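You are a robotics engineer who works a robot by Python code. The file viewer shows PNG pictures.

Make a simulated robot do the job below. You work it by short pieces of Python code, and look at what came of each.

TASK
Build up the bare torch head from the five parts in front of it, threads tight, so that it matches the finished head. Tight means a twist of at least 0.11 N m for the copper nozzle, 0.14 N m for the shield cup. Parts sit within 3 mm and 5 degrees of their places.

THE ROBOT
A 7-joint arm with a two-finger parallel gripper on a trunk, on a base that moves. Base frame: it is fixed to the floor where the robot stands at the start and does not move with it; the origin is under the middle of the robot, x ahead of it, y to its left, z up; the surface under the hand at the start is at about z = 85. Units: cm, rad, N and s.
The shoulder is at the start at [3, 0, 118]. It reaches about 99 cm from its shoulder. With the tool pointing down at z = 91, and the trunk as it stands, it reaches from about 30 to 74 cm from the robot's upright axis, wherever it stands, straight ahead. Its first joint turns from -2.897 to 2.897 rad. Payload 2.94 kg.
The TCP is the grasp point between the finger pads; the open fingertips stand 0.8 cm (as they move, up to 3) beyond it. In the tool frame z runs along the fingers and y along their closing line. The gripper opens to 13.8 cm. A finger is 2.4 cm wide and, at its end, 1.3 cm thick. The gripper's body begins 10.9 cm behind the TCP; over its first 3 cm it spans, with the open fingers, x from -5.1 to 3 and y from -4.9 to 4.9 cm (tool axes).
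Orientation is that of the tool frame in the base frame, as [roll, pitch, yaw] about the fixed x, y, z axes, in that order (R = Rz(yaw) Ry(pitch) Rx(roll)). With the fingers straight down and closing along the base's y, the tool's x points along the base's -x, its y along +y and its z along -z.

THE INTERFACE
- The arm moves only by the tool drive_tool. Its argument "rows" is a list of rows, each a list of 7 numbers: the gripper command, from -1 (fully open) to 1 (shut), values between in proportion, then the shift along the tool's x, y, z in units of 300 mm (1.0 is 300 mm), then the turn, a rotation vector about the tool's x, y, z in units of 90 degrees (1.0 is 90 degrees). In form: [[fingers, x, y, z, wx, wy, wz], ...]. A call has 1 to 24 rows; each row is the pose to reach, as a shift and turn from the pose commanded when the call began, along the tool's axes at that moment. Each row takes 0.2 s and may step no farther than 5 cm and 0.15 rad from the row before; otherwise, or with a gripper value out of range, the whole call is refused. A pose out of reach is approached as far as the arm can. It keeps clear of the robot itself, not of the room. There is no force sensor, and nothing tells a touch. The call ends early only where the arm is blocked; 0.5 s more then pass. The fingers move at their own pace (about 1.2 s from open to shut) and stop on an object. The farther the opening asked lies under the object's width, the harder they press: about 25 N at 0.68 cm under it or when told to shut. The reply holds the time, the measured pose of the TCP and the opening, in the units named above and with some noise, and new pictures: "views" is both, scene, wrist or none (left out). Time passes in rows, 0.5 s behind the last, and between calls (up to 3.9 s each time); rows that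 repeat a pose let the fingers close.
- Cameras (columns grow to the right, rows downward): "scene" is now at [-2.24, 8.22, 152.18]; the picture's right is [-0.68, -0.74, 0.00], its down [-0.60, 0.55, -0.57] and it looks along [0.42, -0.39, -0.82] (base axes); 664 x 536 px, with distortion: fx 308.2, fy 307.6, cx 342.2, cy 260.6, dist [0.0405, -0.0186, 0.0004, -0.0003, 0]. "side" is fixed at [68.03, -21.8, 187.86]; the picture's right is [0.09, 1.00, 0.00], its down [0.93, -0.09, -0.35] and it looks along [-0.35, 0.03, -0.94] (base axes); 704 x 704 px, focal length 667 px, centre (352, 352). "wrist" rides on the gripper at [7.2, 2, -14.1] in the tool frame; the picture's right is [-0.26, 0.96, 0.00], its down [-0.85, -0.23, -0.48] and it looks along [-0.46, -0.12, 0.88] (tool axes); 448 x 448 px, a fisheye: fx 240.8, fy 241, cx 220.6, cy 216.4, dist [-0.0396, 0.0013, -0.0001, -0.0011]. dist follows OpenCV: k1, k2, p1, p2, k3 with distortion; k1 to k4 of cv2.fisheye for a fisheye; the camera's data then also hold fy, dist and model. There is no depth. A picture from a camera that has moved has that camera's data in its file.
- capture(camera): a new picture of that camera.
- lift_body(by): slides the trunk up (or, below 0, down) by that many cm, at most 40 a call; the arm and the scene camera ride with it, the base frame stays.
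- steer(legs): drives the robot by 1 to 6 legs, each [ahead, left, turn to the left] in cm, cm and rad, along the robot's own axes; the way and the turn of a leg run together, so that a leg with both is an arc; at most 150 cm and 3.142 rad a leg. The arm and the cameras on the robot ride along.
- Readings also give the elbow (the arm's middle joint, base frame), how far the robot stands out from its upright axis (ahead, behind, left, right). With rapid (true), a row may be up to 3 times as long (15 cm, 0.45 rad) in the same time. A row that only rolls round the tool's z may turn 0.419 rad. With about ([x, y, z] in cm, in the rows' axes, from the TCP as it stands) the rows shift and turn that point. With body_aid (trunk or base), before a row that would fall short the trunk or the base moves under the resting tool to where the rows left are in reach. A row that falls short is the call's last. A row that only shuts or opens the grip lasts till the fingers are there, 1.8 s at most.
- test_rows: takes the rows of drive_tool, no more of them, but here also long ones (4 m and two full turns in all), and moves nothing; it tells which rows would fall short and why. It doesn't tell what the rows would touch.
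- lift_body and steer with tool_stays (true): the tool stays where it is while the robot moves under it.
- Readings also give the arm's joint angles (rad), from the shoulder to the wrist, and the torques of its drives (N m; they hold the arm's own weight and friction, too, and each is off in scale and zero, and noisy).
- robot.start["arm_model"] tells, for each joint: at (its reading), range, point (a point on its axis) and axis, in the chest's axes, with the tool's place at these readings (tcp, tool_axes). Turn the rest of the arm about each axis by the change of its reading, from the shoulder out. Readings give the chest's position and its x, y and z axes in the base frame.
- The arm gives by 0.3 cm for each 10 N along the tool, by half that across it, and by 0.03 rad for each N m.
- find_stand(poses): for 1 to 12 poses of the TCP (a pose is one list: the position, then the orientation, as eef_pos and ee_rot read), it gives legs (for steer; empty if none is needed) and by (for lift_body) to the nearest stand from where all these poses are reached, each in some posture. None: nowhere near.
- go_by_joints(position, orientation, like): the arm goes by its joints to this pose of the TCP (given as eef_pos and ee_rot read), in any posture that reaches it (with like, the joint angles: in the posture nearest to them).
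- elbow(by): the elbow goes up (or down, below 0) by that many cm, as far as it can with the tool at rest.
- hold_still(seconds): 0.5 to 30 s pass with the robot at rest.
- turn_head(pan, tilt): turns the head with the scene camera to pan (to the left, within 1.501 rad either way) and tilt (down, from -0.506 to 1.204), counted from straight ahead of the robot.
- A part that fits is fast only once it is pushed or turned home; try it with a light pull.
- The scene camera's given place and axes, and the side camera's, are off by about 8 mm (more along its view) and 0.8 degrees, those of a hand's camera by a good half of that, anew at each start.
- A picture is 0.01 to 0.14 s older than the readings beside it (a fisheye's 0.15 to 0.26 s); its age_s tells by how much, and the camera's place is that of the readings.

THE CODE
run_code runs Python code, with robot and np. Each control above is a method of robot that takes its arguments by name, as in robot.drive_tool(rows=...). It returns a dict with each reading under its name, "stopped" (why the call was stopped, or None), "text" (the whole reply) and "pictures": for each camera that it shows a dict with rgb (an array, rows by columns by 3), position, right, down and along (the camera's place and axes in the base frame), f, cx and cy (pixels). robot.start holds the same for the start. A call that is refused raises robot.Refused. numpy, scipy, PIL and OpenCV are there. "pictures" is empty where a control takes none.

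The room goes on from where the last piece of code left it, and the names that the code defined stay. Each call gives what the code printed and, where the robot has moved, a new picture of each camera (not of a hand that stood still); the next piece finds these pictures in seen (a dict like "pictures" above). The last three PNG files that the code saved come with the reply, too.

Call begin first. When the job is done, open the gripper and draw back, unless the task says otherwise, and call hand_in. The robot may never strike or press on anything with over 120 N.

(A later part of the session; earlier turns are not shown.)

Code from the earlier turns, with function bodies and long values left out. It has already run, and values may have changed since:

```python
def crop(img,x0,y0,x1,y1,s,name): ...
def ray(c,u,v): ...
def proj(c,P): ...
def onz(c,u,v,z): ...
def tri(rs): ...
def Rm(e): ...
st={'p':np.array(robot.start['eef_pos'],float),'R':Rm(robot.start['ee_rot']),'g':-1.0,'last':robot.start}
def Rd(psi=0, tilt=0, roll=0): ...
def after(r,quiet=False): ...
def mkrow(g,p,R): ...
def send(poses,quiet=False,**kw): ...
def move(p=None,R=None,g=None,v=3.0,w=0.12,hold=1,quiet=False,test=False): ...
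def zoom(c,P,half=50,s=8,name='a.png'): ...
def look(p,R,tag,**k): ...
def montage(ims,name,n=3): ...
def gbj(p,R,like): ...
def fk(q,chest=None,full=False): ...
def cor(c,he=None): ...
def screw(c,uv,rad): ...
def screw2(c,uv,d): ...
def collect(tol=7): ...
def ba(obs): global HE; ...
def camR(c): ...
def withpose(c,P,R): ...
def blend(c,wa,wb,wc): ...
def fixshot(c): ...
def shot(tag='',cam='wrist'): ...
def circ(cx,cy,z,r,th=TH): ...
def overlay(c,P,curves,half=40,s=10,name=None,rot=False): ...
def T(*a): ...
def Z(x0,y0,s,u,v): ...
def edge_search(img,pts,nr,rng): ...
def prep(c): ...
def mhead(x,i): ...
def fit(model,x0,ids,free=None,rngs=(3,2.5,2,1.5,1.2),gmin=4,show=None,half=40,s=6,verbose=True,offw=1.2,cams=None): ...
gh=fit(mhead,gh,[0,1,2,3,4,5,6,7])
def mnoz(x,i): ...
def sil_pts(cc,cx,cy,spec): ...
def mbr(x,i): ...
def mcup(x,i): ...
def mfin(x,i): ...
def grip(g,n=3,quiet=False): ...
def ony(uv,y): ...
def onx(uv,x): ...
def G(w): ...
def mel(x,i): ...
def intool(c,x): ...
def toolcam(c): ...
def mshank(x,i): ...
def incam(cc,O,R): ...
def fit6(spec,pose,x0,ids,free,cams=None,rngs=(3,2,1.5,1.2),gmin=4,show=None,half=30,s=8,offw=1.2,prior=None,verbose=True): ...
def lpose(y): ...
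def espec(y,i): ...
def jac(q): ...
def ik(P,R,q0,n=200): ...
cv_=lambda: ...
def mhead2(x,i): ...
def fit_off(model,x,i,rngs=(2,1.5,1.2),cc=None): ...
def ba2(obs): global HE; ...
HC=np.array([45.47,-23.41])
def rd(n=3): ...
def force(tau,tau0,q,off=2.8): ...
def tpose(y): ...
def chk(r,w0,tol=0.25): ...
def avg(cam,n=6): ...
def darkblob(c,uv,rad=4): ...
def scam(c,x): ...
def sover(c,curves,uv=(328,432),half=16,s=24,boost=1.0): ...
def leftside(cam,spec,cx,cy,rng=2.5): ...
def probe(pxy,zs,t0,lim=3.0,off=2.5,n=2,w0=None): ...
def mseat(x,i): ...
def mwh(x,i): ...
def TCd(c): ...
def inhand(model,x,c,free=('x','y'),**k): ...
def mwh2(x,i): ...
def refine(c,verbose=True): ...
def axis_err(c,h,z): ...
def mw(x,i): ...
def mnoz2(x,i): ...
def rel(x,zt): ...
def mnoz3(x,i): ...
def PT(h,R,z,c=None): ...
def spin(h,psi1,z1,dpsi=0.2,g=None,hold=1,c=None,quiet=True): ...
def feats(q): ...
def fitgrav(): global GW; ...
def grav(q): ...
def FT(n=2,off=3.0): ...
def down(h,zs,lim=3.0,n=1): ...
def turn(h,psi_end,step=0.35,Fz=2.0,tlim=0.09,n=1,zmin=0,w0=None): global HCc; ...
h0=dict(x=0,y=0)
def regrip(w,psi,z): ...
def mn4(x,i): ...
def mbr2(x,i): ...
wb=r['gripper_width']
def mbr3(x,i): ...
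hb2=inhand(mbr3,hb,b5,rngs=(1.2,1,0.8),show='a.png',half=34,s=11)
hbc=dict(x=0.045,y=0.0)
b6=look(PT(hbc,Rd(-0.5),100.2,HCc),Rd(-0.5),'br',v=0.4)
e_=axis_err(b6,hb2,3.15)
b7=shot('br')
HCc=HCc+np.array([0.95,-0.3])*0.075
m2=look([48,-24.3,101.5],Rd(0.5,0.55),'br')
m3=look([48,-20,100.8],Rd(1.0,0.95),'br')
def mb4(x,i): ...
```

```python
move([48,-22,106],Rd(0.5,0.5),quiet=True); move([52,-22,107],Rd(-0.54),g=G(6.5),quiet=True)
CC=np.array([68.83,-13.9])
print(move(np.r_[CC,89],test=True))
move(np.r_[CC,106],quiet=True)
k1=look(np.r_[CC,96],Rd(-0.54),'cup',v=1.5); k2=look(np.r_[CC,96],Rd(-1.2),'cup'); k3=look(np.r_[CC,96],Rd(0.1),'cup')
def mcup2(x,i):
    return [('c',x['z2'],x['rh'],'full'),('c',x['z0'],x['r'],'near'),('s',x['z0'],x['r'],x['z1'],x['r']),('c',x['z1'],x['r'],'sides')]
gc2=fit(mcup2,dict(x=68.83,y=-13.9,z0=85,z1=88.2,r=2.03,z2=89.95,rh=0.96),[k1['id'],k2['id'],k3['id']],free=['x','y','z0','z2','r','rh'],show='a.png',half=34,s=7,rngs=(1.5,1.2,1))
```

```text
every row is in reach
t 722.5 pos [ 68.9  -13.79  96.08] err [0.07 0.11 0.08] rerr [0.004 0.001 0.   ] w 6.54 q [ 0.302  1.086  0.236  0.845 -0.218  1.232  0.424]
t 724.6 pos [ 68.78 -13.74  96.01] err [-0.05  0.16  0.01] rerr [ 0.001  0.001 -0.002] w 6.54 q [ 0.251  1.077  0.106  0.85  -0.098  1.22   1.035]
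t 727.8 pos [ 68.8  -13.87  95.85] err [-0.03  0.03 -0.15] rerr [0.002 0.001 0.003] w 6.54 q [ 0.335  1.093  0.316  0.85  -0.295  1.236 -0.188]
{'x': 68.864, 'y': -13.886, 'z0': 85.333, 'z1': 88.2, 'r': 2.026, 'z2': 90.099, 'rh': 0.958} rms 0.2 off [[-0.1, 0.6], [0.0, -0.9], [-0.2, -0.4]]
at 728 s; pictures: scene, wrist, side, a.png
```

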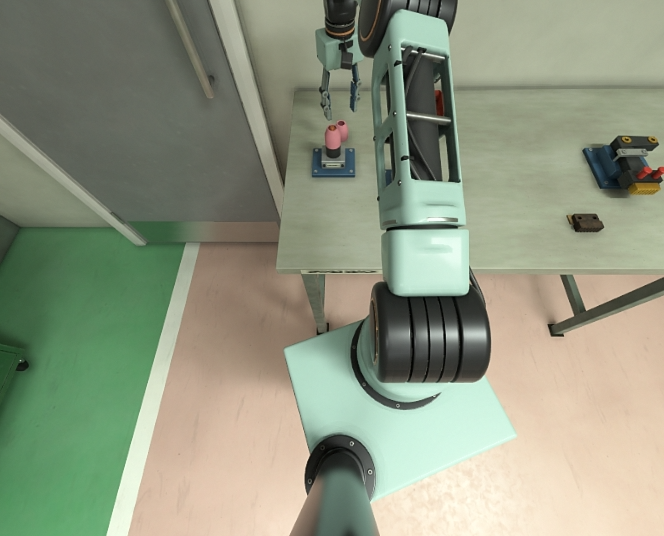

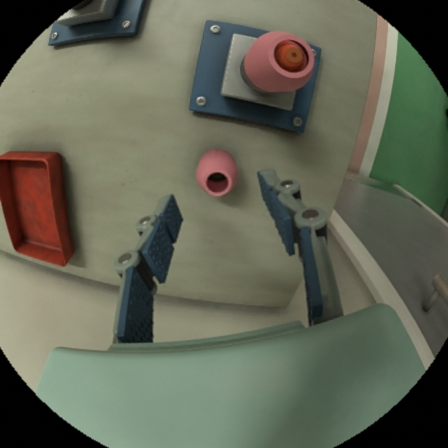

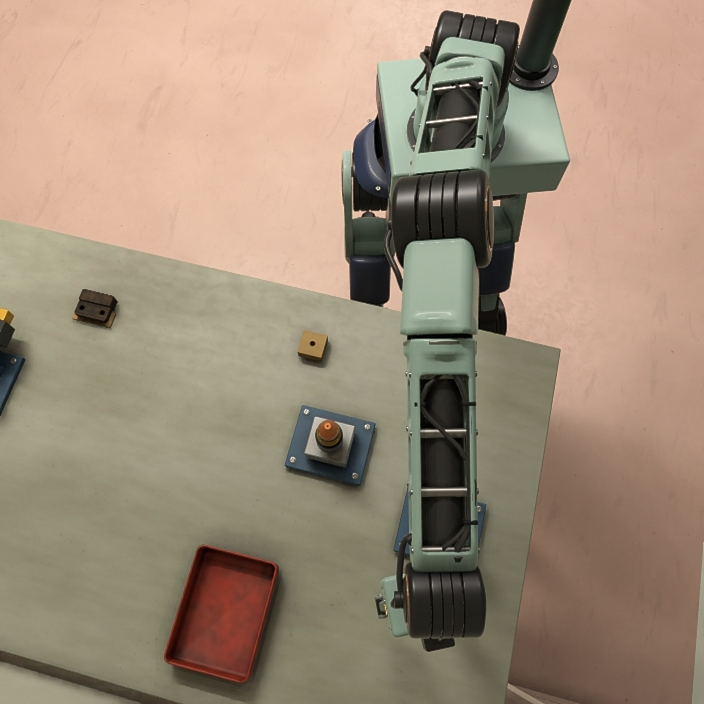

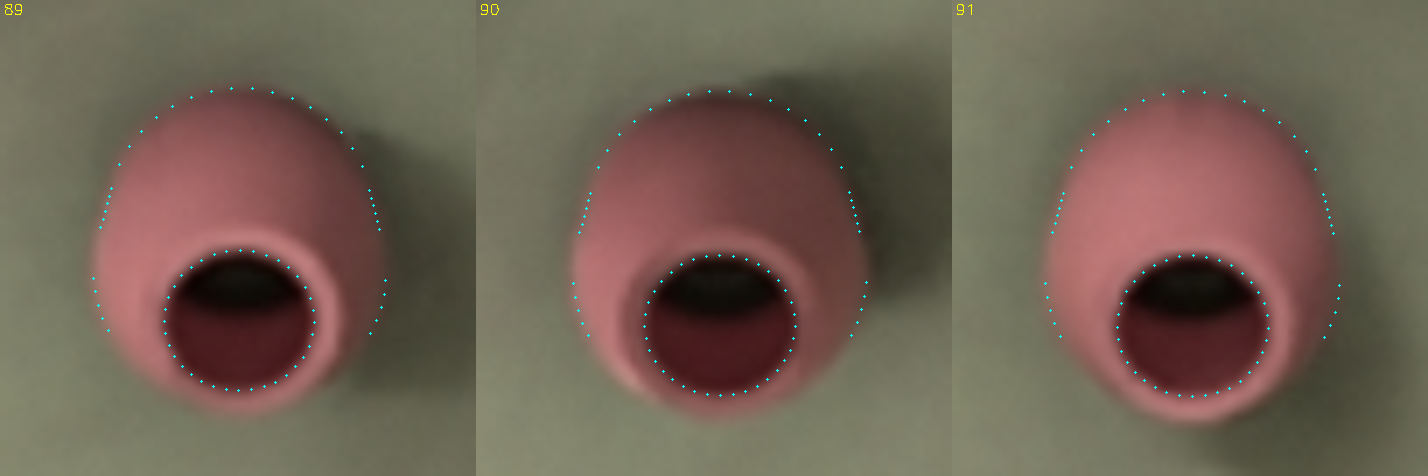

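```python
Rc=Rd(0.35); st['psi']=0.35
grip(G(5.8),2,True)
move([68.84,-13.89,94],Rc,quiet=True); t0_,p_,q_=rd(1)
k4=look([68.84,-13.89,89.0],Rc,'cup',v=0.7); print(FT(2)[0])
hk=inhand(mcup2,dict(x=0,y=0.05,z0=85.05-89,z1=88.2-89,r=2.03,z2=89.97-89,rh=0.96),k4,rngs=(2,1.5,1))
d_=Rc@np.array([-hk['x'],hk['y']-0.04,0])
if np.linalg.norm(d_)>0.08:
    k4=look(st['p']+d_*0.8,Rc,'cup'); hk=inhand(mcup2,hk|dict(x=0,y=0.05),k4,rngs=(2,1.5,1))
t0_,p_,q_=rd(1)
grip(G(4.6),2,True); grip(G(4.1),2); grip(G(3.7),2); r=grip(1.0,3); wk=r['gripper_width']; t_,p_,q_=rd(1); print(force(t_,t0_,q_))
chk(move(st['p']+[0,0,1.5],v=0.4),wk); k5=shot('cup')
def mcup3(x,i): return [('c',x['z2'],x['rh'],'full'),('c',x['z0'],x['r'],np.linspace(-1.0,0.7,12))]
hk2=inhand(mcup3,hk,k5,rngs=(1.5,1,1),show='a.png',half=44,s=9)
```

```text
t 732.8 pos [ 68.84 -13.88  88.9 ] err [ 0.    0.01 -0.1 ] rerr [-0.     0.002 -0.002] w 5.83 q [ 0.354  1.197  0.365  0.864 -0.375  1.134 -0.398]
[ 0.057 -0.21   0.107]
{'x': 0.065, 'y': -0.018, 'z0': -3.95, 'z1': -0.8, 'r': 2.03, 'z2': 0.97, 'rh': 0.96} rms 0.28 off [[-0.0, 0.0]]
t 735.0 pos [ 68.84 -13.89  88.93] err [-0.064  0.026 -0.07 ] rerr [-0.     0.002 -0.002] w 5.83 q [ 0.356  1.197  0.365  0.864 -0.375  1.134 -0.398]
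{'x': 0.06, 'y': -0.025, 'z0': -3.95, 'z1': -0.8, 'r': 2.03, 'z2': 0.97, 'rh': 0.96} rms 0.27 off [[0.0, 0.0]]
t 737.6 pos [ 68.97 -13.76  88.97] err [ 0.066  0.156 -0.03 ] rerr [-0.001 -0.001  0.001] w 4.13 q [ 0.354  1.199  0.365  0.859 -0.377  1.136 -0.403]
t 738.4 pos [ 68.97 -13.77  88.97] err [ 0.066  0.146 -0.03 ] rerr [-0.001 -0.001  0.001] w 4.08 q [ 0.354  1.199  0.365  0.859 -0.375  1.136 -0.403]
t 739.2 pos [ 68.97 -13.77  88.97] err [ 0.066  0.146 -0.03 ] rerr [-0.001 -0.001  0.001] w 4.08 q [ 0.354  1.199  0.365  0.859 -0.375  1.136 -0.403]
[ 0.046 -0.071 -0.002]
t 740.8 pos [ 68.94 -13.81  90.46] err [ 0.036  0.106 -0.04 ] rerr [-0.001 -0.002  0.001] w 4.08 q [ 0.354  1.176  0.367  0.86  -0.37   1.157 -0.405]
{'x': -0.049, 'y': 0.059, 'z0': -3.95, 'z1': -0.8, 'r': 2.03, 'z2': 0.97, 'rh': 0.96} rms 0.27 off [[-0.0, 0.0]]
at 741 s; pictures: scene, wrist, side, a.png
```

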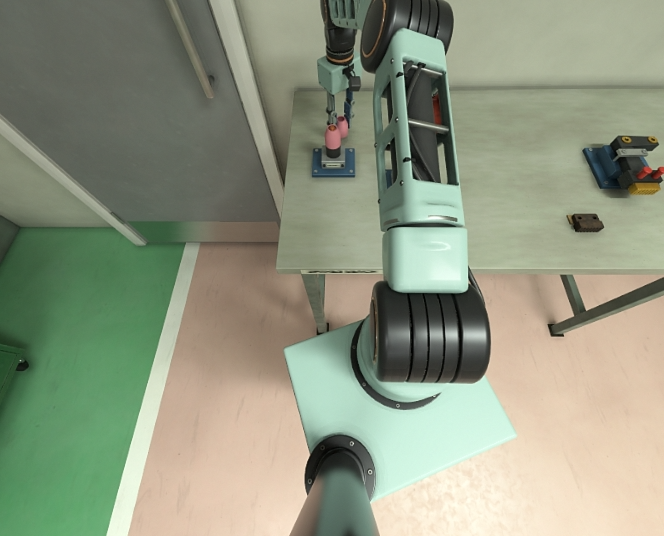

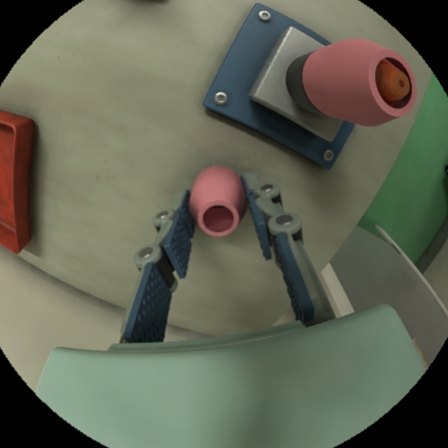

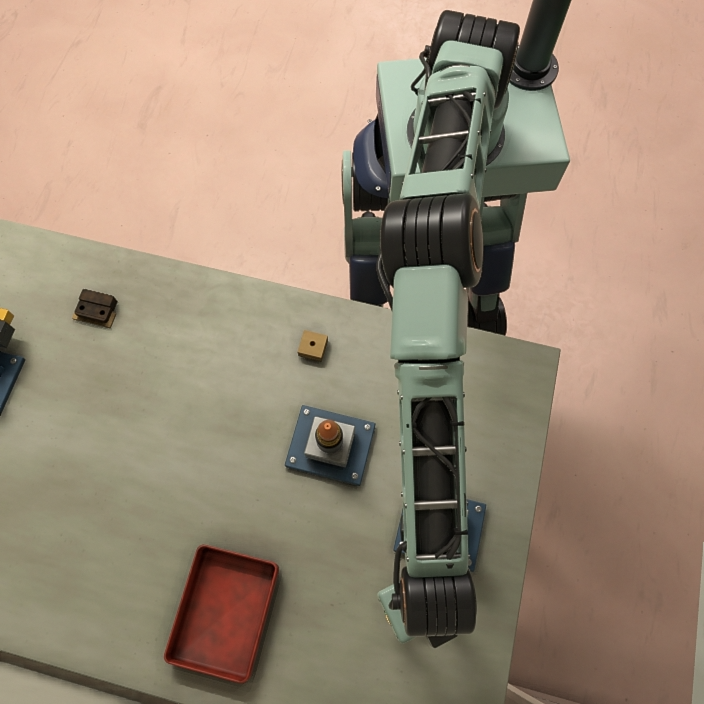

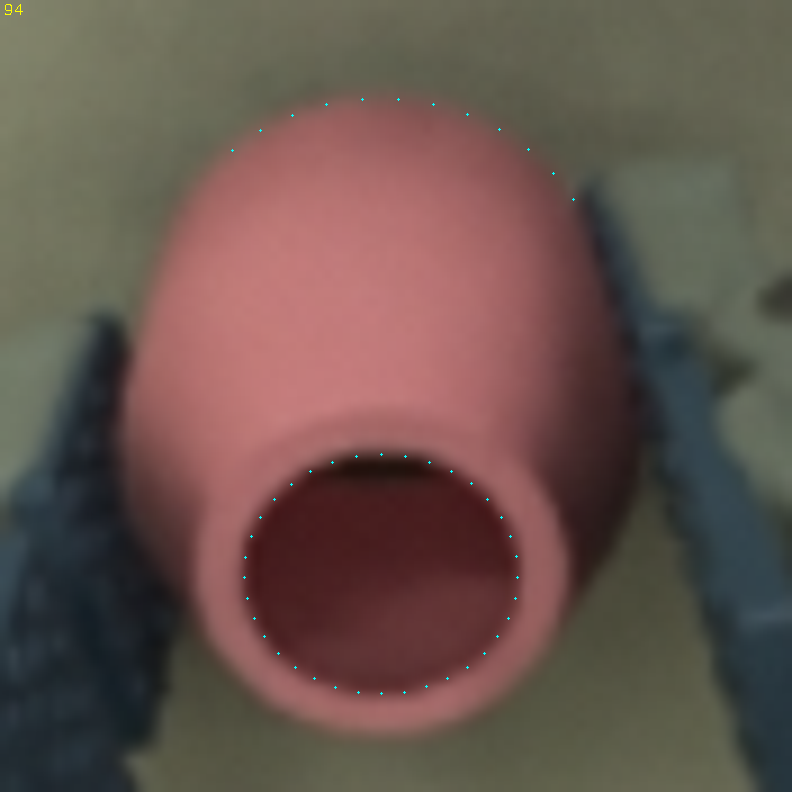

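```python
chk(move([66,-21,90.8],v=1.3,quiet=True),wk); chk(move([59,-23.5,90.8],v=1.3,quiet=True),wk); chk(move([55,-23.5,102.6],v=1.5,quiet=True),wk)
hkc=dict(x=-0.06,y=0.0); HCc=HC+[0.035,-0.04]
chk(move(PT(hkc,Rc,102.6,HCc),v=1.2,quiet=True),wk)
chk(move(PT(hkc,Rc,100.8,HCc),v=0.4,quiet=True),wk)
chk(spin(hkc,1.6,100.8,0.14,c=HCc),wk); rd(1)
k6=shot('cup'); hk3=inhand(mcup3,hk2,k6,rngs=(1.5,1,1)); e_=axis_err(k6,hk3,3.95); print(FT(2)[:2])
overlay(k6,np.r_[HC,97],cv_()[2:],44,10,'a.png')
```

```text
{'x': -0.057, 'y': 0.063, 'z0': -3.95, 'z1': -0.8, 'r': 2.03, 'z2': 0.97, 'rh': 0.96} rms 0.27 off [[-0.0, 0.0]]
screws ['h0', 'h2', 'f2'] res [-0.1  0.1 -0.1 -0.1  0.2  0. ] d [ 0.063  0.012 -0.032]
part at [ 45.527 -23.39   96.794] off [0.057 0.02 ] tilt [-0.    -0.002]
(array([-0.024, -0.099, -0.741]), np.float64(-0.015034568906881526))
at 754 s; pictures: scene, wrist, side, a.png
```

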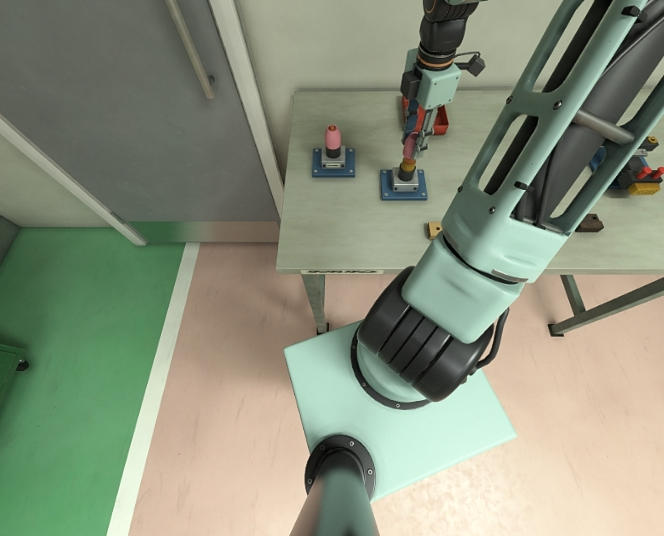

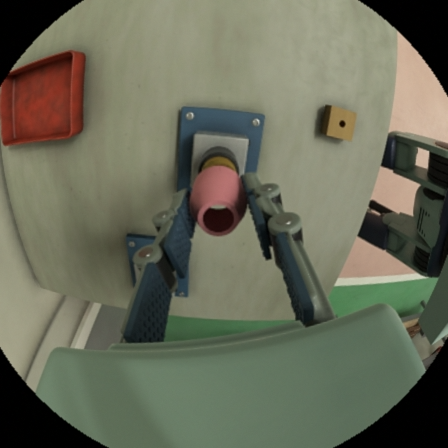

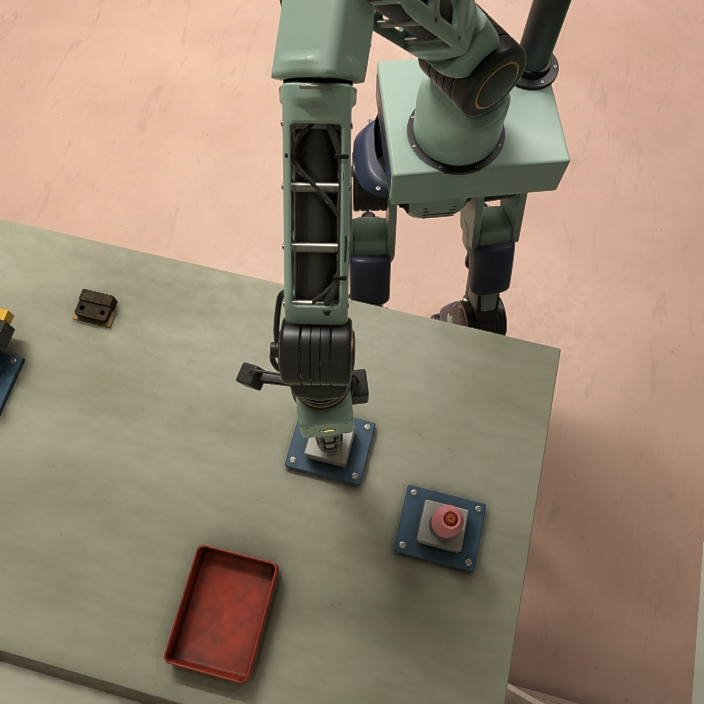

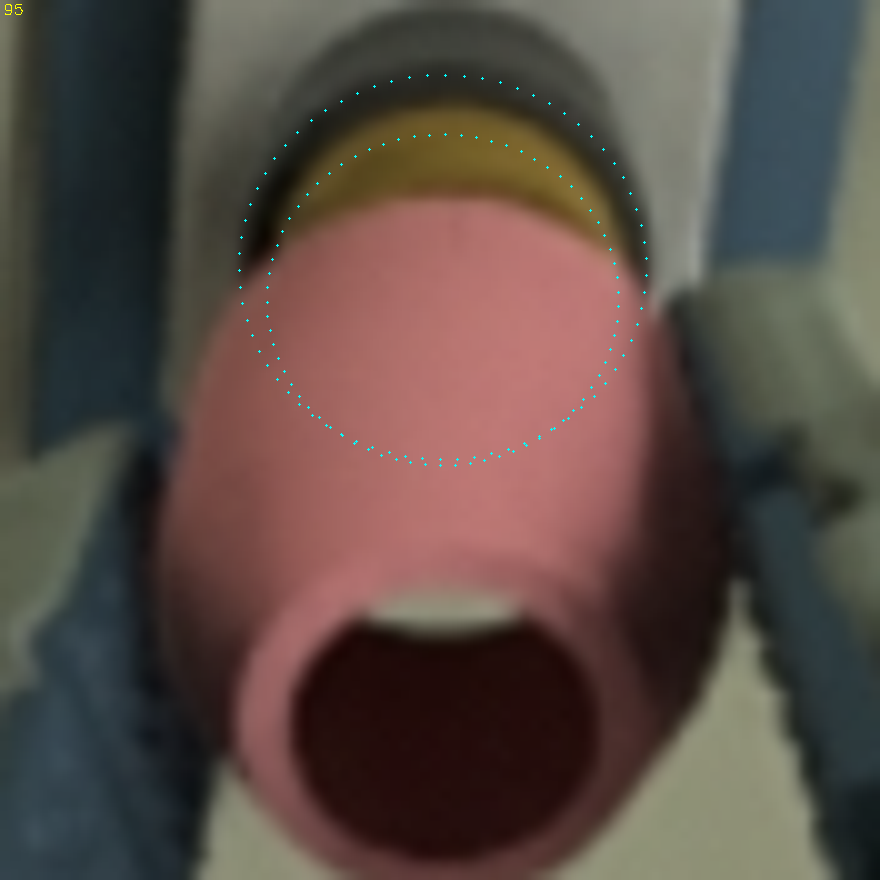

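```python
HCc=HCc-[0.04,0.01]
down(hkc,[100.2,99.6,99.1,98.8,98.6,98.45,98.3,98.1,97.85,97.6,97.45,97.3,97.15,97.0,96.9,96.8,96.7,96.6,96.5],lim=3.3)
k7=shot('cup'); overlay(k7,np.r_[HC,96],cv_()[2:],44,10,'a.png'); print(refine(k7)[0])
```

```text
100.2 pos [ 45.37 -23.39 100.26] F [ 0.1  0.1 -0.9] t7 -0.01 w 4.08
99.6 pos [ 45.39 -23.36  99.66] F [ 0.1  0.  -0.5] t7 -0.019 w 4.08
99.1 pos [ 45.46 -23.42  99.11] F [ 0.1 -0.1 -1.2] t7 -0.04 w 4.08
98.8 pos [ 45.62 -23.39  98.91] F [-0.  -0.1 -0.5] t7 -0.01 w 4.08
98.6 pos [ 45.42 -23.37  98.66] F [ 0.  -0.1 -1.2] t7 -0.009 w 4.08
98.45 pos [ 45.41 -23.34  98.37] F [-0.  -0.1 -0.6] t7 0.0 w 4.08
98.3 pos [ 45.47 -23.47  98.31] F [ 0.1 -0.1 -0.7] t7 -0.04 w 4.08
98.1 pos [ 45.55 -23.34  98.17] F [ 0.1 -0.1 -0.4] t7 -0.039 w 4.08
97.85 pos [ 45.54 -23.44  97.91] F [ 0.2  0.1 -0.6] t7 -0.02 w 4.08
97.6 pos [ 45.53 -23.43  97.72] F [ 0.1  0.1 -0.7] t7 0.011 w 4.08
97.45 pos [ 45.6  -23.4   97.54] F [-0.2  0.   0.3] t7 -0.01 w 4.08
97.3 pos [ 45.41 -23.3   97.31] F [-0.1 -0.  -0. ] t7 0.011 w 4.08
97.15 pos [ 45.51 -23.34  97.07] F [ 0.2  0.1 -0.7] t7 -0.01 w 4.08
97.0 pos [ 45.56 -23.34  97.08] F [-0.  -0.1 -0.9] t7 0.001 w 4.08
96.9 pos [ 45.52 -23.35  96.8 ] F [ 0.8  0.2 -1.4] t7 -0.022 w 4.08
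96.8 pos [ 45.52 -23.34  96.8 ] F [ 2.3 -0.7 -0.1] t7 -0.002 w 4.08
96.7 pos [ 45.52 -23.34  96.8 ] F [ 2.5 -1.   2.4] t7 -0.021 w 4.08
screws ['h0', 'h2', 'f2'] res [-0.1  0.1 -0.  -0.1  0.1  0.1] d [0.079 0.037 0.036]
[ 45.531 -23.344  96.849]
at 773 s; pictures: scene, wrist, side, a.png
```

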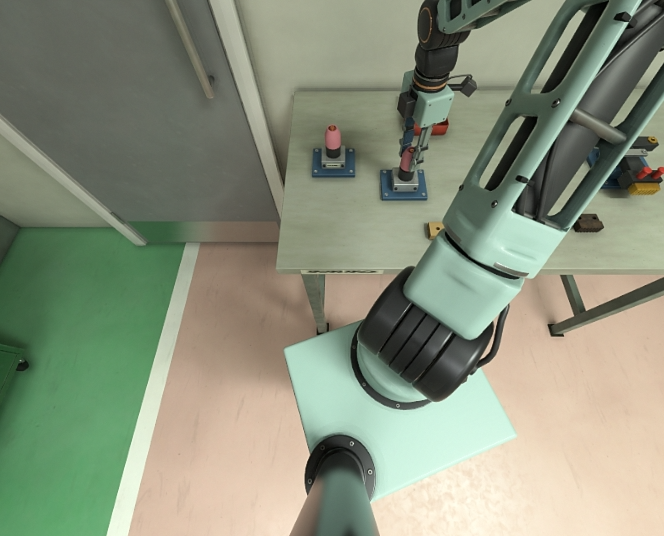

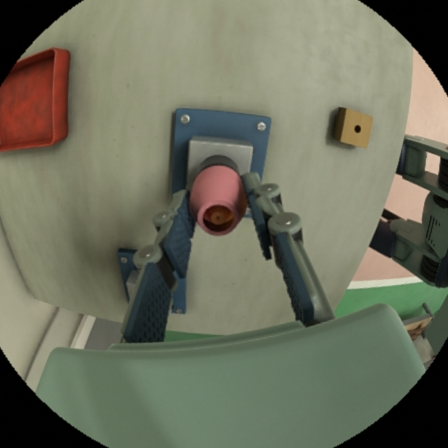

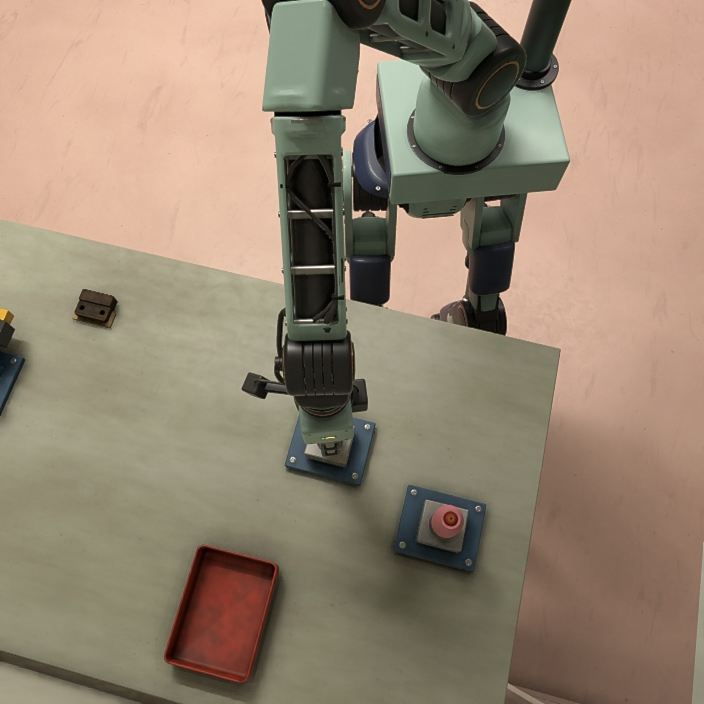

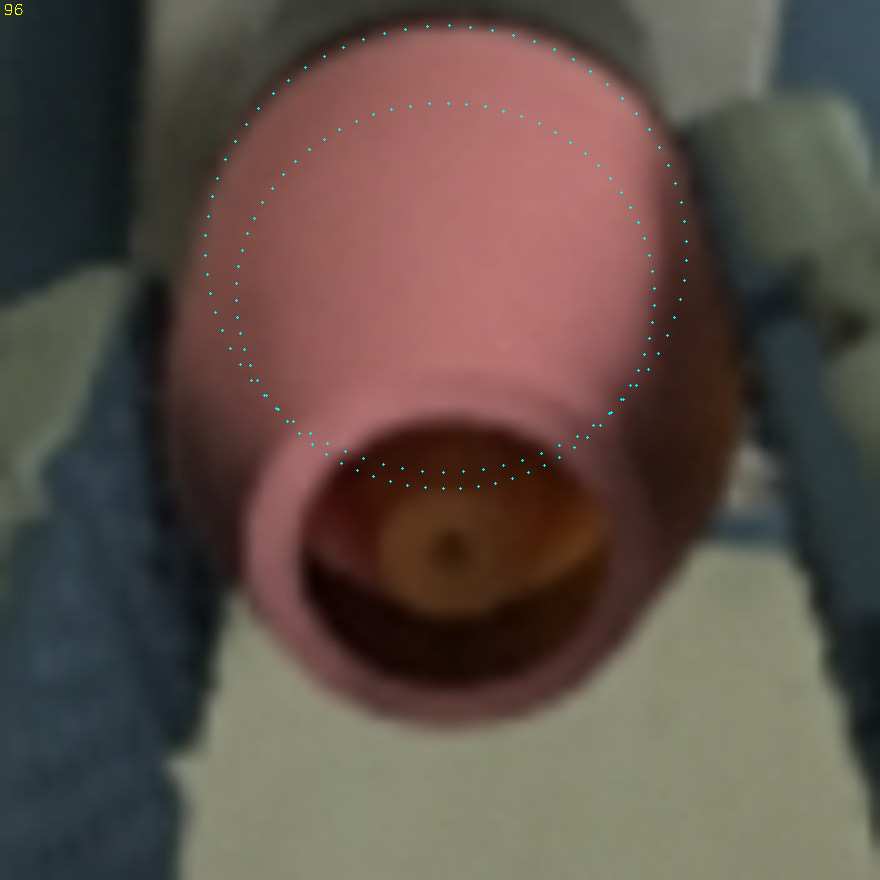

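```python
HCc=HCc+[0.04,-0.01]
ok=turn(hkc,-3.2,step=0.3,n=3,tlim=0.1,Fz=1.6); print(ok)
z_=st['p'][2]
if ok: down(hkc,[z_+0.12,z_+0.22,z_+0.03],lim=9,n=2)
```

```text
psi 1.30 z 96.70 zm 96.80 z0 96.85 F [ 0.7 -0.1  3.5] t7 -0.028 lag 0.002 w 4.08 q7 -1.412 c [ 0.035 -0.06 ]
psi 1.00 z 96.74 zm 96.79 z0 96.89 F [1.  0.2 3.5] t7 0.029 lag -0.001 w 4.08 q7 -1.159 c [ 0.041 -0.061]
psi 0.70 z 96.78 zm 96.85 z0 96.94 F [ 0.5 -0.5  3.9] t7 0.030 lag -0.002 w 4.08 q7 -0.906 c [ 0.05  -0.059]
psi 0.40 z 96.83 zm 96.85 z0 96.86 F [ 0.3 -0.3  0.7] t7 -0.066 lag 0.002 w 4.08 q7 -0.658 c [ 0.054 -0.063]
psi 0.10 z 96.81 zm 96.84 z0 96.84 F [ 0.1 -0.1  0.7] t7 -0.052 lag 0.003 w 4.08 q7 -0.407 c [ 0.057 -0.067]
psi -0.20 z 96.79 zm 96.81 z0 96.82 F [-0.1 -0.4  0.7] t7 -0.055 lag 0.002 w 4.08 q7 -0.152 c [ 0.058 -0.067]
psi -0.50 z 96.77 zm 96.81 z0 96.91 F [ 0.1 -0.   3.4] t7 -0.012 lag 0.000 w 4.08 q7 0.101 c [ 0.058 -0.071]
psi -0.80 z 96.81 zm 96.80 z0 96.84 F [-0.  -0.3  0.6] t7 -0.055 lag 0.000 w 4.08 q7 0.377 c [ 0.058 -0.071]
psi -1.10 z 96.79 zm 96.77 z0 96.81 F [-0.4 -0.3  0.5] t7 -0.048 lag -0.001 w 4.08 q7 0.628 c [ 0.058 -0.074]
psi -1.40 z 96.77 zm 96.76 z0 96.79 F [-0.2  0.   0.5] t7 -0.054 lag -0.001 w 4.08 q7 0.88 c [ 0.054 -0.077]
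psi -1.70 z 96.74 zm 96.76 z0 96.78 F [-0.3 -0.1  0.8] t7 -0.065 lag -0.001 w 4.08 q7 1.133 c [ 0.052 -0.077]
psi -2.00 z 96.73 zm 96.77 z0 96.87 F [-0.3  0.2  3.4] t7 0.012 lag 0.001 w 4.08 q7 1.386 c [ 0.05  -0.078]
psi -2.30 z 96.76 zm 96.76 z0 96.79 F [-0.1  0.4  0.6] t7 -0.067 lag 0.003 w 4.08 q7 1.635 c [ 0.047 -0.076]
psi -2.60 z 96.74 zm 96.75 z0 96.77 F [-0.1  0.3  0.7] t7 -0.036 lag 0.001 w 4.08 q7 1.89 c [ 0.046 -0.072]
psi -2.90 z 96.73 zm 96.75 z0 96.76 F [0.  0.6 0.7] t7 -0.042 lag 0.000 w 4.08 q7 2.143 c [ 0.045 -0.07 ]
psi -3.20 z 96.71 zm 96.67 z0 96.74 F [-0.   0.3  0.7] t7 -0.037 lag 0.000 w 4.08 q7 2.409 c [ 0.046 -0.065]
True
96.83 pos [ 45.44 -23.34  96.67] F [-0.1  0.1 -2.6] t7 -0.035 w 4.08
96.93 pos [ 45.45 -23.34  96.67] F [-0.5  0.3 -5.9] t7 -0.02 w 4.08
96.74 pos [ 45.45 -23.34  96.67] F [-0.4  0.3  0.1] t7 -0.05 w 4.08
at 813 s; pictures: scene, wrist, side
```

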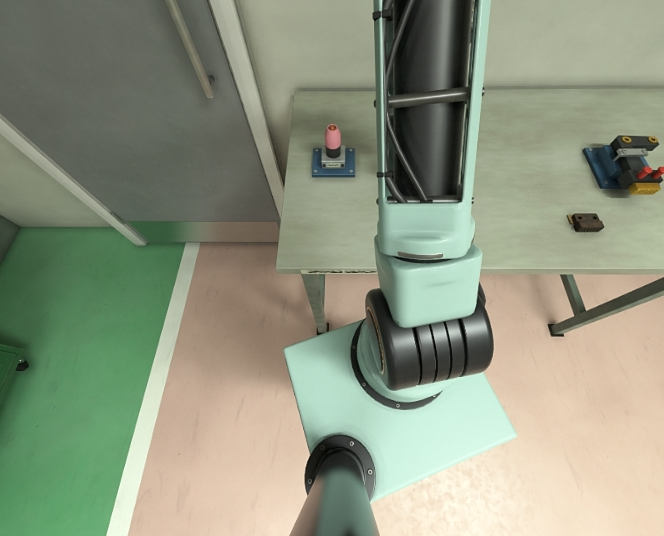

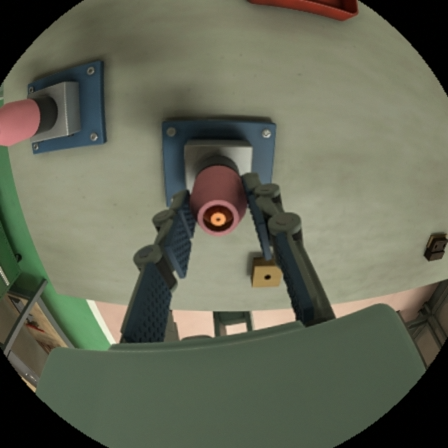

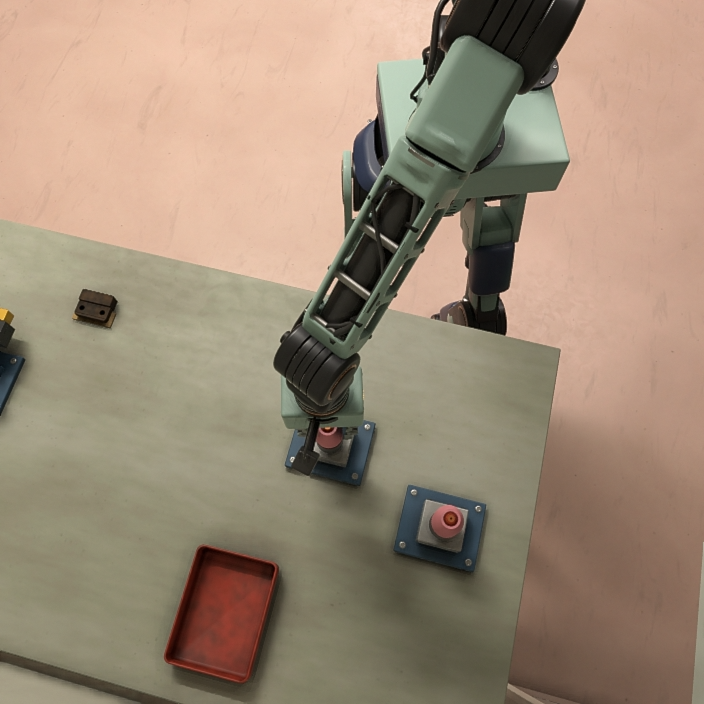

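```python
for k in range(2):
    HCc=HC+[0.05,-0.06]
    regrip(4.08,2.0,st['p'][2]-0.01)
    ok=turn(h0,-3.2,step=0.3 if k==0 else 0.2,n=3,tlim=0.09,Fz=1.5); print(ok)
    if not ok: break
```

```text
regrip w 4.06 F [-0.  -0.   0.1] t7 0.011 q7 -2.021
psi 1.70 z 96.73 zm 96.71 z0 96.76 F [-0.1 -0.1  0.9] t7 -0.035 lag 0.001 w 4.06 q7 -1.77 c [ 0.05 -0.06]
psi 1.40 z 96.71 zm 96.70 z0 96.75 F [-0.4  0.2  0.9] t7 -0.030 lag 0.001 w 4.06 q7 -1.508 c [ 0.049 -0.061]
psi 1.10 z 96.70 zm 96.69 z0 96.72 F [-0.2  0.1  0.5] t7 -0.051 lag -0.000 w 4.06 q7 -1.255 c [ 0.046 -0.06 ]
psi 0.80 z 96.68 zm 96.69 z0 96.69 F [-1.3 -2.1  0.2] t7 -0.008 lag 0.001 w 4.06 q7 -1.0 c [ 0.044 -0.059]
psi 0.50 z 96.65 zm 96.69 z0 96.68 F [-0.   0.2  0.5] t7 -0.067 lag 0.001 w 4.06 q7 -0.75 c [ 0.032 -0.078]
psi 0.20 z 96.63 zm 96.68 z0 96.64 F [-2.4  0.5  0.2] t7 0.021 lag -0.000 w 4.06 q7 -0.497 c [ 0.032 -0.075]
psi -0.10 z 96.61 zm 96.67 z0 96.75 F [-0.2  0.7  3.4] t7 -0.036 lag 0.005 w 4.06 q7 -0.232 c [ 0.011 -0.07 ]
psi -0.40 z 96.65 zm 96.63 z0 96.66 F [-0.   0.2  0.3] t7 0.005 lag -0.001 w 4.06 q7 0.024 c [ 0.009 -0.064]
psi -0.70 z 96.62 zm 96.62 z0 96.64 F [-2.1  1.2  0.3] t7 -0.009 lag 0.001 w 4.06 q7 0.276 c [ 0.009 -0.063]
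psi -1.00 z 96.60 zm 96.61 z0 96.62 F [0.  0.3 0.6] t7 -0.042 lag -0.003 w 4.06 q7 0.532 c [-0.01  -0.052]
psi -1.30 z 96.58 zm 96.61 z0 96.61 F [0.4 0.6 0.7] t7 -0.062 lag 0.000 w 4.06 q7 0.784 c [-0.01 -0.05]
psi -1.60 z 96.56 zm 96.68 z0 96.70 F [1.2 2.8 3.3] t7 0.032 lag -0.002 w 4.06 q7 1.035 c [-0.006 -0.045]
psi -1.90 z 96.60 zm 96.67 z0 96.63 F [ 0.2 -0.2  0.7] t7 -0.047 lag 0.001 w 4.06 q7 1.311 c [ 0.005 -0.02 ]
psi -2.20 z 96.58 zm 96.66 z0 96.72 F [0.2 0.1 3.4] t7 0.029 lag -0.002 w 4.06 q7 1.564 c [ 0.007 -0.021]
psi -2.50 z 96.62 zm 96.66 z0 96.67 F [ 2.5 -0.4  1.2] t7 -0.005 lag -0.003 w 4.06 q7 1.817 c [ 0.008 -0.021]
psi -2.80 z 96.61 zm 96.65 z0 96.65 F [2.9 0.  0.8] t7 0.028 lag -0.004 w 4.06 q7 2.07 c [ 0.03  -0.024]
psi -3.10 z 96.60 zm 96.60 z0 96.65 F [ 2.9 -0.7  1.3] t7 0.032 lag -0.003 w 4.03 q7 2.32 c [ 0.056 -0.024]
psi -3.20 z 96.60 zm 96.60 z0 96.65 F [ 0.3 -0.1  1.2] t7 -0.025 lag 0.004 w 4.03 q7 2.4 c [ 0.082 -0.031]
True
regrip w 4.06 F [-0.1  0.1  0.5] t7 0.02 q7 -2.016
psi 1.80 z 96.59 zm 96.59 z0 96.62 F [-0.1 -0.1  0.9] t7 -0.026 lag 0.004 w 4.06 q7 -1.85 c [ 0.05 -0.06]
psi 1.60 z 96.57 zm 96.58 z0 96.59 F [-0.1  0.1  0.5] t7 -0.017 lag -0.001 w 4.06 q7 -1.677 c [ 0.049 -0.06 ]
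psi 1.40 z 96.55 zm 96.58 z0 96.57 F [-0.3  0.   0.4] t7 -0.033 lag 0.003 w 4.06 q7 -1.511 c [ 0.048 -0.06 ]
psi 1.20 z 96.53 zm 96.49 z0 96.68 F [-0.1  0.1  3.5] t7 0.037 lag -0.001 w 4.06 q7 -1.34 c [ 0.045 -0.059]
psi 1.00 z 96.57 zm 96.48 z0 96.59 F [-0.2  0.   0.4] t7 -0.040 lag -0.000 w 4.06 q7 -1.175 c [ 0.045 -0.058]
psi 0.80 z 96.55 zm 96.48 z0 96.58 F [-0.3  0.2  0.8] t7 -0.008 lag -0.001 w 4.06 q7 -0.99 c [ 0.043 -0.058]
psi 0.60 z 96.53 zm 96.47 z0 96.55 F [-1.9  1.2  0.5] t7 0.027 lag 0.002 w 4.06 q7 -0.824 c [ 0.04  -0.057]
psi 0.40 z 96.51 zm 96.47 z0 96.53 F [-0.2  0.1  0.5] t7 -0.020 lag -0.000 w 4.06 q7 -0.654 c [ 0.023 -0.046]
psi 0.20 z 96.49 zm 96.46 z0 96.50 F [-2.1  0.8  0.2] t7 0.023 lag -0.002 w 4.06 q7 -0.485 c [ 0.022 -0.045]
psi 0.00 z 96.46 zm 96.46 z0 96.57 F [-2.6  1.   2.5] t7 0.024 lag -0.003 w 4.06 q7 -0.314 c [ 0.003 -0.037]
psi -0.20 z 96.49 zm 96.45 z0 96.62 F [-0.2  0.2  3.3] t7 0.016 lag 0.004 w 4.06 q7 -0.15 c [-0.02  -0.028]
psi -0.40 z 96.52 zm 96.61 z0 96.54 F [0.3 0.3 0.5] t7 -0.022 lag 0.001 w 4.06 q7 0.021 c [-0.022 -0.027]
psi -0.60 z 96.50 zm 96.61 z0 96.54 F [-0.1 -0.1  0.8] t7 -0.048 lag 0.004 w 4.06 q7 0.187 c [-0.02  -0.025]
psi -0.80 z 96.49 zm 96.60 z0 96.51 F [0.1 0.2 0.6] t7 -0.032 lag 0.001 w 4.06 q7 0.356 c [-0.02  -0.026]
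psi -1.00 z 96.47 zm 96.60 z0 96.51 F [0.3 0.4 0.9] t7 -0.045 lag 0.002 w 4.06 q7 0.543 c [-0.019 -0.024]
psi -1.20 z 96.46 zm 96.59 z0 96.49 F [ 0.1 -0.   0.7] t7 0.006 lag -0.003 w 4.06 q7 0.716 c [-0.017 -0.02 ]
psi -1.40 z 96.44 zm 96.59 z0 96.47 F [ 2.4 -0.5  0.6] t7 -0.005 lag -0.001 w 4.06 q7 0.881 c [-0.016 -0.021]
psi -1.60 z 96.42 zm 96.58 z0 96.58 F [0.7 0.1 3.7] t7 0.012 lag -0.001 w 4.06 q7 1.049 c [ 0.006 -0.025]
psi -1.80 z 96.47 zm 96.58 z0 96.50 F [ 0.4 -0.1  0.8] t7 -0.030 lag -0.001 w 4.06 q7 1.216 c [ 0.012 -0.024]
psi -2.00 z 96.45 zm 96.42 z0 96.49 F [0.3 0.3 0.9] t7 -0.045 lag 0.001 w 4.06 q7 1.384 c [ 0.015 -0.024]
psi -2.20 z 96.44 zm 96.42 z0 96.48 F [0.9 2.4 0.8] t7 -0.018 lag 0.004 w 4.06 q7 1.553 c [ 0.018 -0.022]
psi -2.40 z 96.43 zm 96.41 z0 96.46 F [0.3 0.4 0.7] t7 -0.021 lag 0.002 w 4.06 q7 1.721 c [ 0.026 -0.   ]
psi -2.60 z 96.41 zm 96.41 z0 96.43 F [-0.  -0.2  0.6] t7 -0.048 lag 0.000 w 4.06 q7 1.888 c [0.028 0.004]
psi -2.80 z 96.39 zm 96.40 z0 96.55 F [ 0.2 -0.5  3.7] t7 0.015 lag 0.000 w 4.06 q7 2.058 c [0.028 0.002]
psi -3.00 z 96.44 zm 96.40 z0 96.48 F [ 0.4 -0.   1. ] t7 -0.032 lag 0.000 w 4.06 q7 2.238 c [ 0.03  -0.002]
psi -3.20 z 96.43 zm 96.40 z0 96.47 F [ 2.6 -1.5  1. ] t7 0.038 lag -0.003 w 4.06 q7 2.412 c [ 0.033 -0.002]
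True
at 933 s; pictures: scene, wrist, side
```

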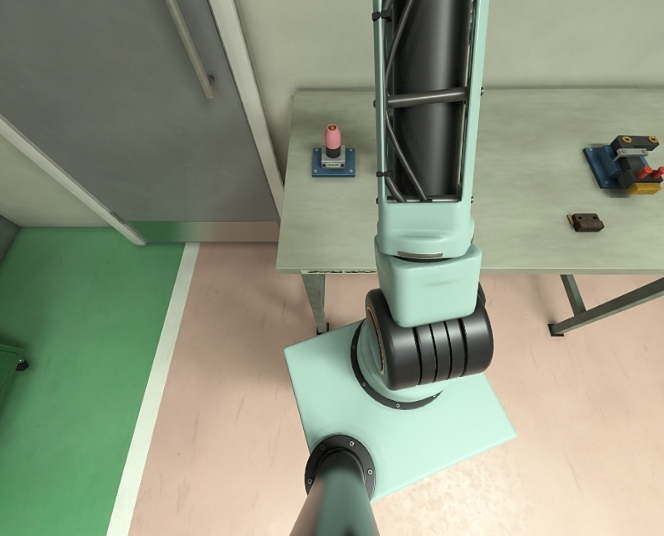

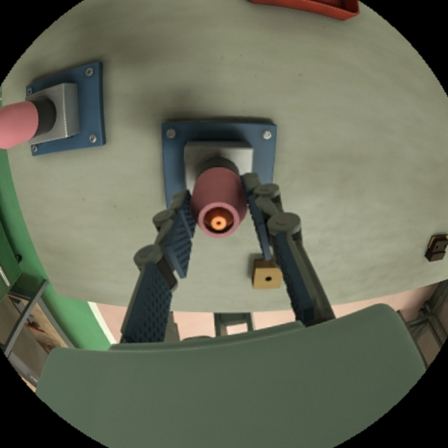

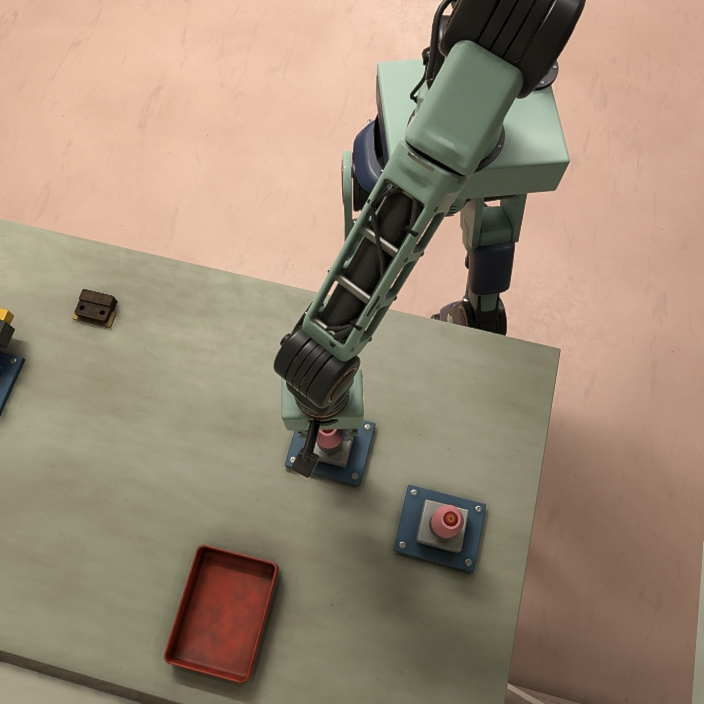

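```python
HCc=HC+[0.04,-0.04]
regrip(4.08,2.0,96.45)
ok=turn(h0,-3.0,step=0.16,n=3,tlim=0.085,Fz=1.0); print(ok)
```

```text
regrip w 4.01 F [-0.   0.1  0.3] t7 -0.04 q7 -2.011
psi 1.84 z 96.45 zm 96.60 z0 96.49 F [0.1 0.3 0.9] t7 -0.046 lag 0.001 w 4.01 q7 -1.874 c [ 0.04 -0.04]
psi 1.68 z 96.45 zm 96.59 z0 96.48 F [0.1 0.3 0.8] t7 0.007 lag 0.001 w 4.01 q7 -1.74 c [ 0.041 -0.038]
psi 1.52 z 96.44 zm 96.59 z0 96.47 F [-0.1  0.   0.5] t7 -0.027 lag 0.003 w 4.01 q7 -1.606 c [ 0.043 -0.035]
psi 1.36 z 96.43 zm 96.58 z0 96.45 F [-0.  -0.1  0.4] t7 0.001 lag -0.002 w 4.01 q7 -1.47 c [ 0.042 -0.035]
psi 1.20 z 96.42 zm 96.58 z0 96.44 F [ 0.  -0.1  0.6] t7 -0.020 lag 0.005 w 4.01 q7 -1.339 c [ 0.042 -0.035]
psi 1.04 z 96.41 zm 96.58 z0 96.45 F [-0.   0.1  0.9] t7 -0.029 lag 0.004 w 4.01 q7 -1.206 c [ 0.042 -0.036]
psi 0.88 z 96.41 zm 96.57 z0 96.43 F [-0.   0.   0.6] t7 -0.050 lag -0.002 w 4.01 q7 -1.068 c [ 0.042 -0.035]
psi 0.72 z 96.40 zm 96.57 z0 96.54 F [ 0.  -0.2  3.5] t7 -0.016 lag 0.002 w 4.01 q7 -0.937 c [ 0.041 -0.035]
psi 0.56 z 96.45 zm 96.56 z0 96.47 F [0.4 0.4 0.5] t7 -0.022 lag -0.002 w 4.01 q7 -0.792 c [ 0.042 -0.037]
psi 0.40 z 96.44 zm 96.56 z0 96.47 F [-0.2 -0.   0.7] t7 -0.033 lag -0.000 w 4.01 q7 -0.66 c [ 0.045 -0.033]
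psi 0.24 z 96.44 zm 96.56 z0 96.46 F [-0.1 -0.   0.6] t7 0.002 lag 0.002 w 4.01 q7 -0.504 c [ 0.043 -0.034]
psi 0.08 z 96.43 zm 96.55 z0 96.44 F [-0.2  0.1  0.4] t7 -0.035 lag 0.002 w 4.01 q7 -0.372 c [ 0.042 -0.034]
psi -0.08 z 96.41 zm 96.55 z0 96.44 F [0.  0.1 0.5] t7 -0.037 lag -0.003 w 4.01 q7 -0.236 c [ 0.041 -0.033]
psi -0.24 z 96.41 zm 96.55 z0 96.42 F [ 0.  -0.   0.4] t7 -0.015 lag 0.000 w 4.01 q7 -0.103 c [ 0.041 -0.032]
psi -0.40 z 96.39 zm 96.44 z0 96.43 F [ 0.  -0.1  0.8] t7 -0.001 lag 0.000 w 4.01 q7 0.031 c [ 0.041 -0.032]
psi -0.56 z 96.39 zm 96.44 z0 96.41 F [0.1 0.1 0.6] t7 -0.061 lag 0.001 w 4.01 q7 0.164 c [ 0.042 -0.033]
psi -0.72 z 96.38 zm 96.43 z0 96.40 F [0.  0.2 0.5] t7 0.005 lag 0.004 w 4.01 q7 0.298 c [ 0.042 -0.033]
psi -0.88 z 96.37 zm 96.43 z0 96.39 F [0.1 0.1 0.5] t7 -0.031 lag -0.001 w 4.01 q7 0.436 c [ 0.043 -0.031]
psi -1.04 z 96.36 zm 96.43 z0 96.38 F [0.1 0.1 0.6] t7 -0.014 lag 0.001 w 4.01 q7 0.567 c [ 0.043 -0.031]
psi -1.20 z 96.35 zm 96.42 z0 96.38 F [0.1 0.3 0.8] t7 -0.025 lag -0.004 w 4.01 q7 0.705 c [ 0.044 -0.03 ]
psi -1.36 z 96.34 zm 96.42 z0 96.49 F [0.1 0.  3.4] t7 0.097 lag 0.004 w 3.98 q7 0.836 c [ 0.045 -0.027]
False
at 987 s; pictures: scene, wrist, side
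```

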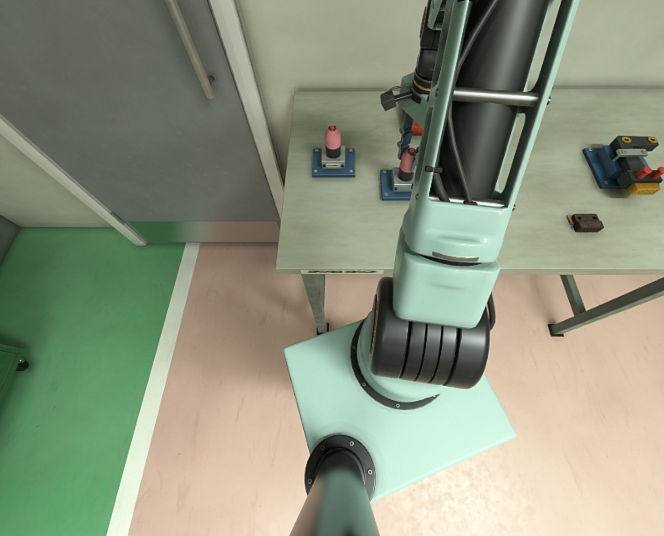

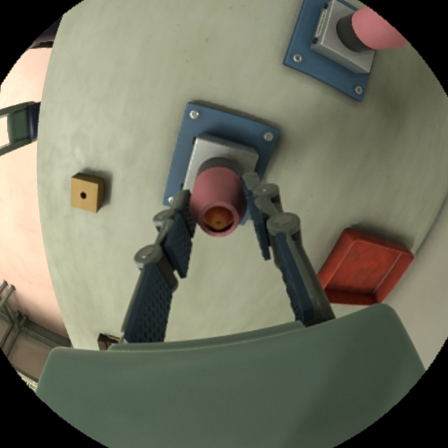

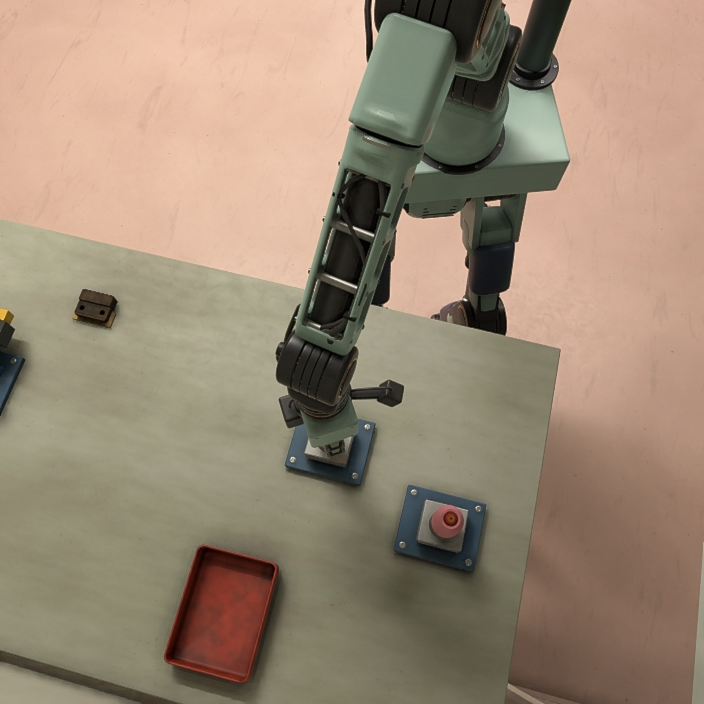

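```python
move(st['p']+[0,0,0.04],quiet=True)
ok=turn(h0,st['psi']-0.6,step=0.05,n=7,tlim=0.235,Fz=0.7); print(ok)
print(FT(8)[:2])
```

```text
psi -1.41 z 96.38 zm 96.42 z0 96.41 F [-0.  -0.1  0.7] t7 0.115 lag 0.004 w 3.98 q7 0.876 c [ 0.045 -0.027]
psi -1.46 z 96.38 zm 96.42 z0 96.42 F [-0.1 -0.2  0.7] t7 0.108 lag 0.003 w 3.98 q7 0.918 c [ 0.045 -0.028]
psi -1.51 z 96.39 zm 96.42 z0 96.42 F [-0.1 -0.6  0.8] t7 0.161 lag 0.007 w 3.98 q7 0.96 c [ 0.045 -0.03 ]
psi -1.56 z 96.39 zm 96.41 z0 96.42 F [-0.1 -0.5  0.8] t7 0.182 lag 0.003 w 3.98 q7 1.004 c [ 0.044 -0.035]
psi -1.61 z 96.39 zm 96.41 z0 96.42 F [-0.1 -0.1  0.7] t7 0.183 lag 0.007 w 3.98 q7 1.042 c [ 0.043 -0.04 ]
psi -1.66 z 96.39 zm 96.41 z0 96.42 F [-0.2 -0.3  0.7] t7 0.243 lag 0.008 w 3.98 q7 1.084 c [ 0.042 -0.041]
False
(array([-0.199, -0.241,  0.114]), np.float64(0.24761568285850363))
at 1016 s; pictures: scene, wrist, side
```

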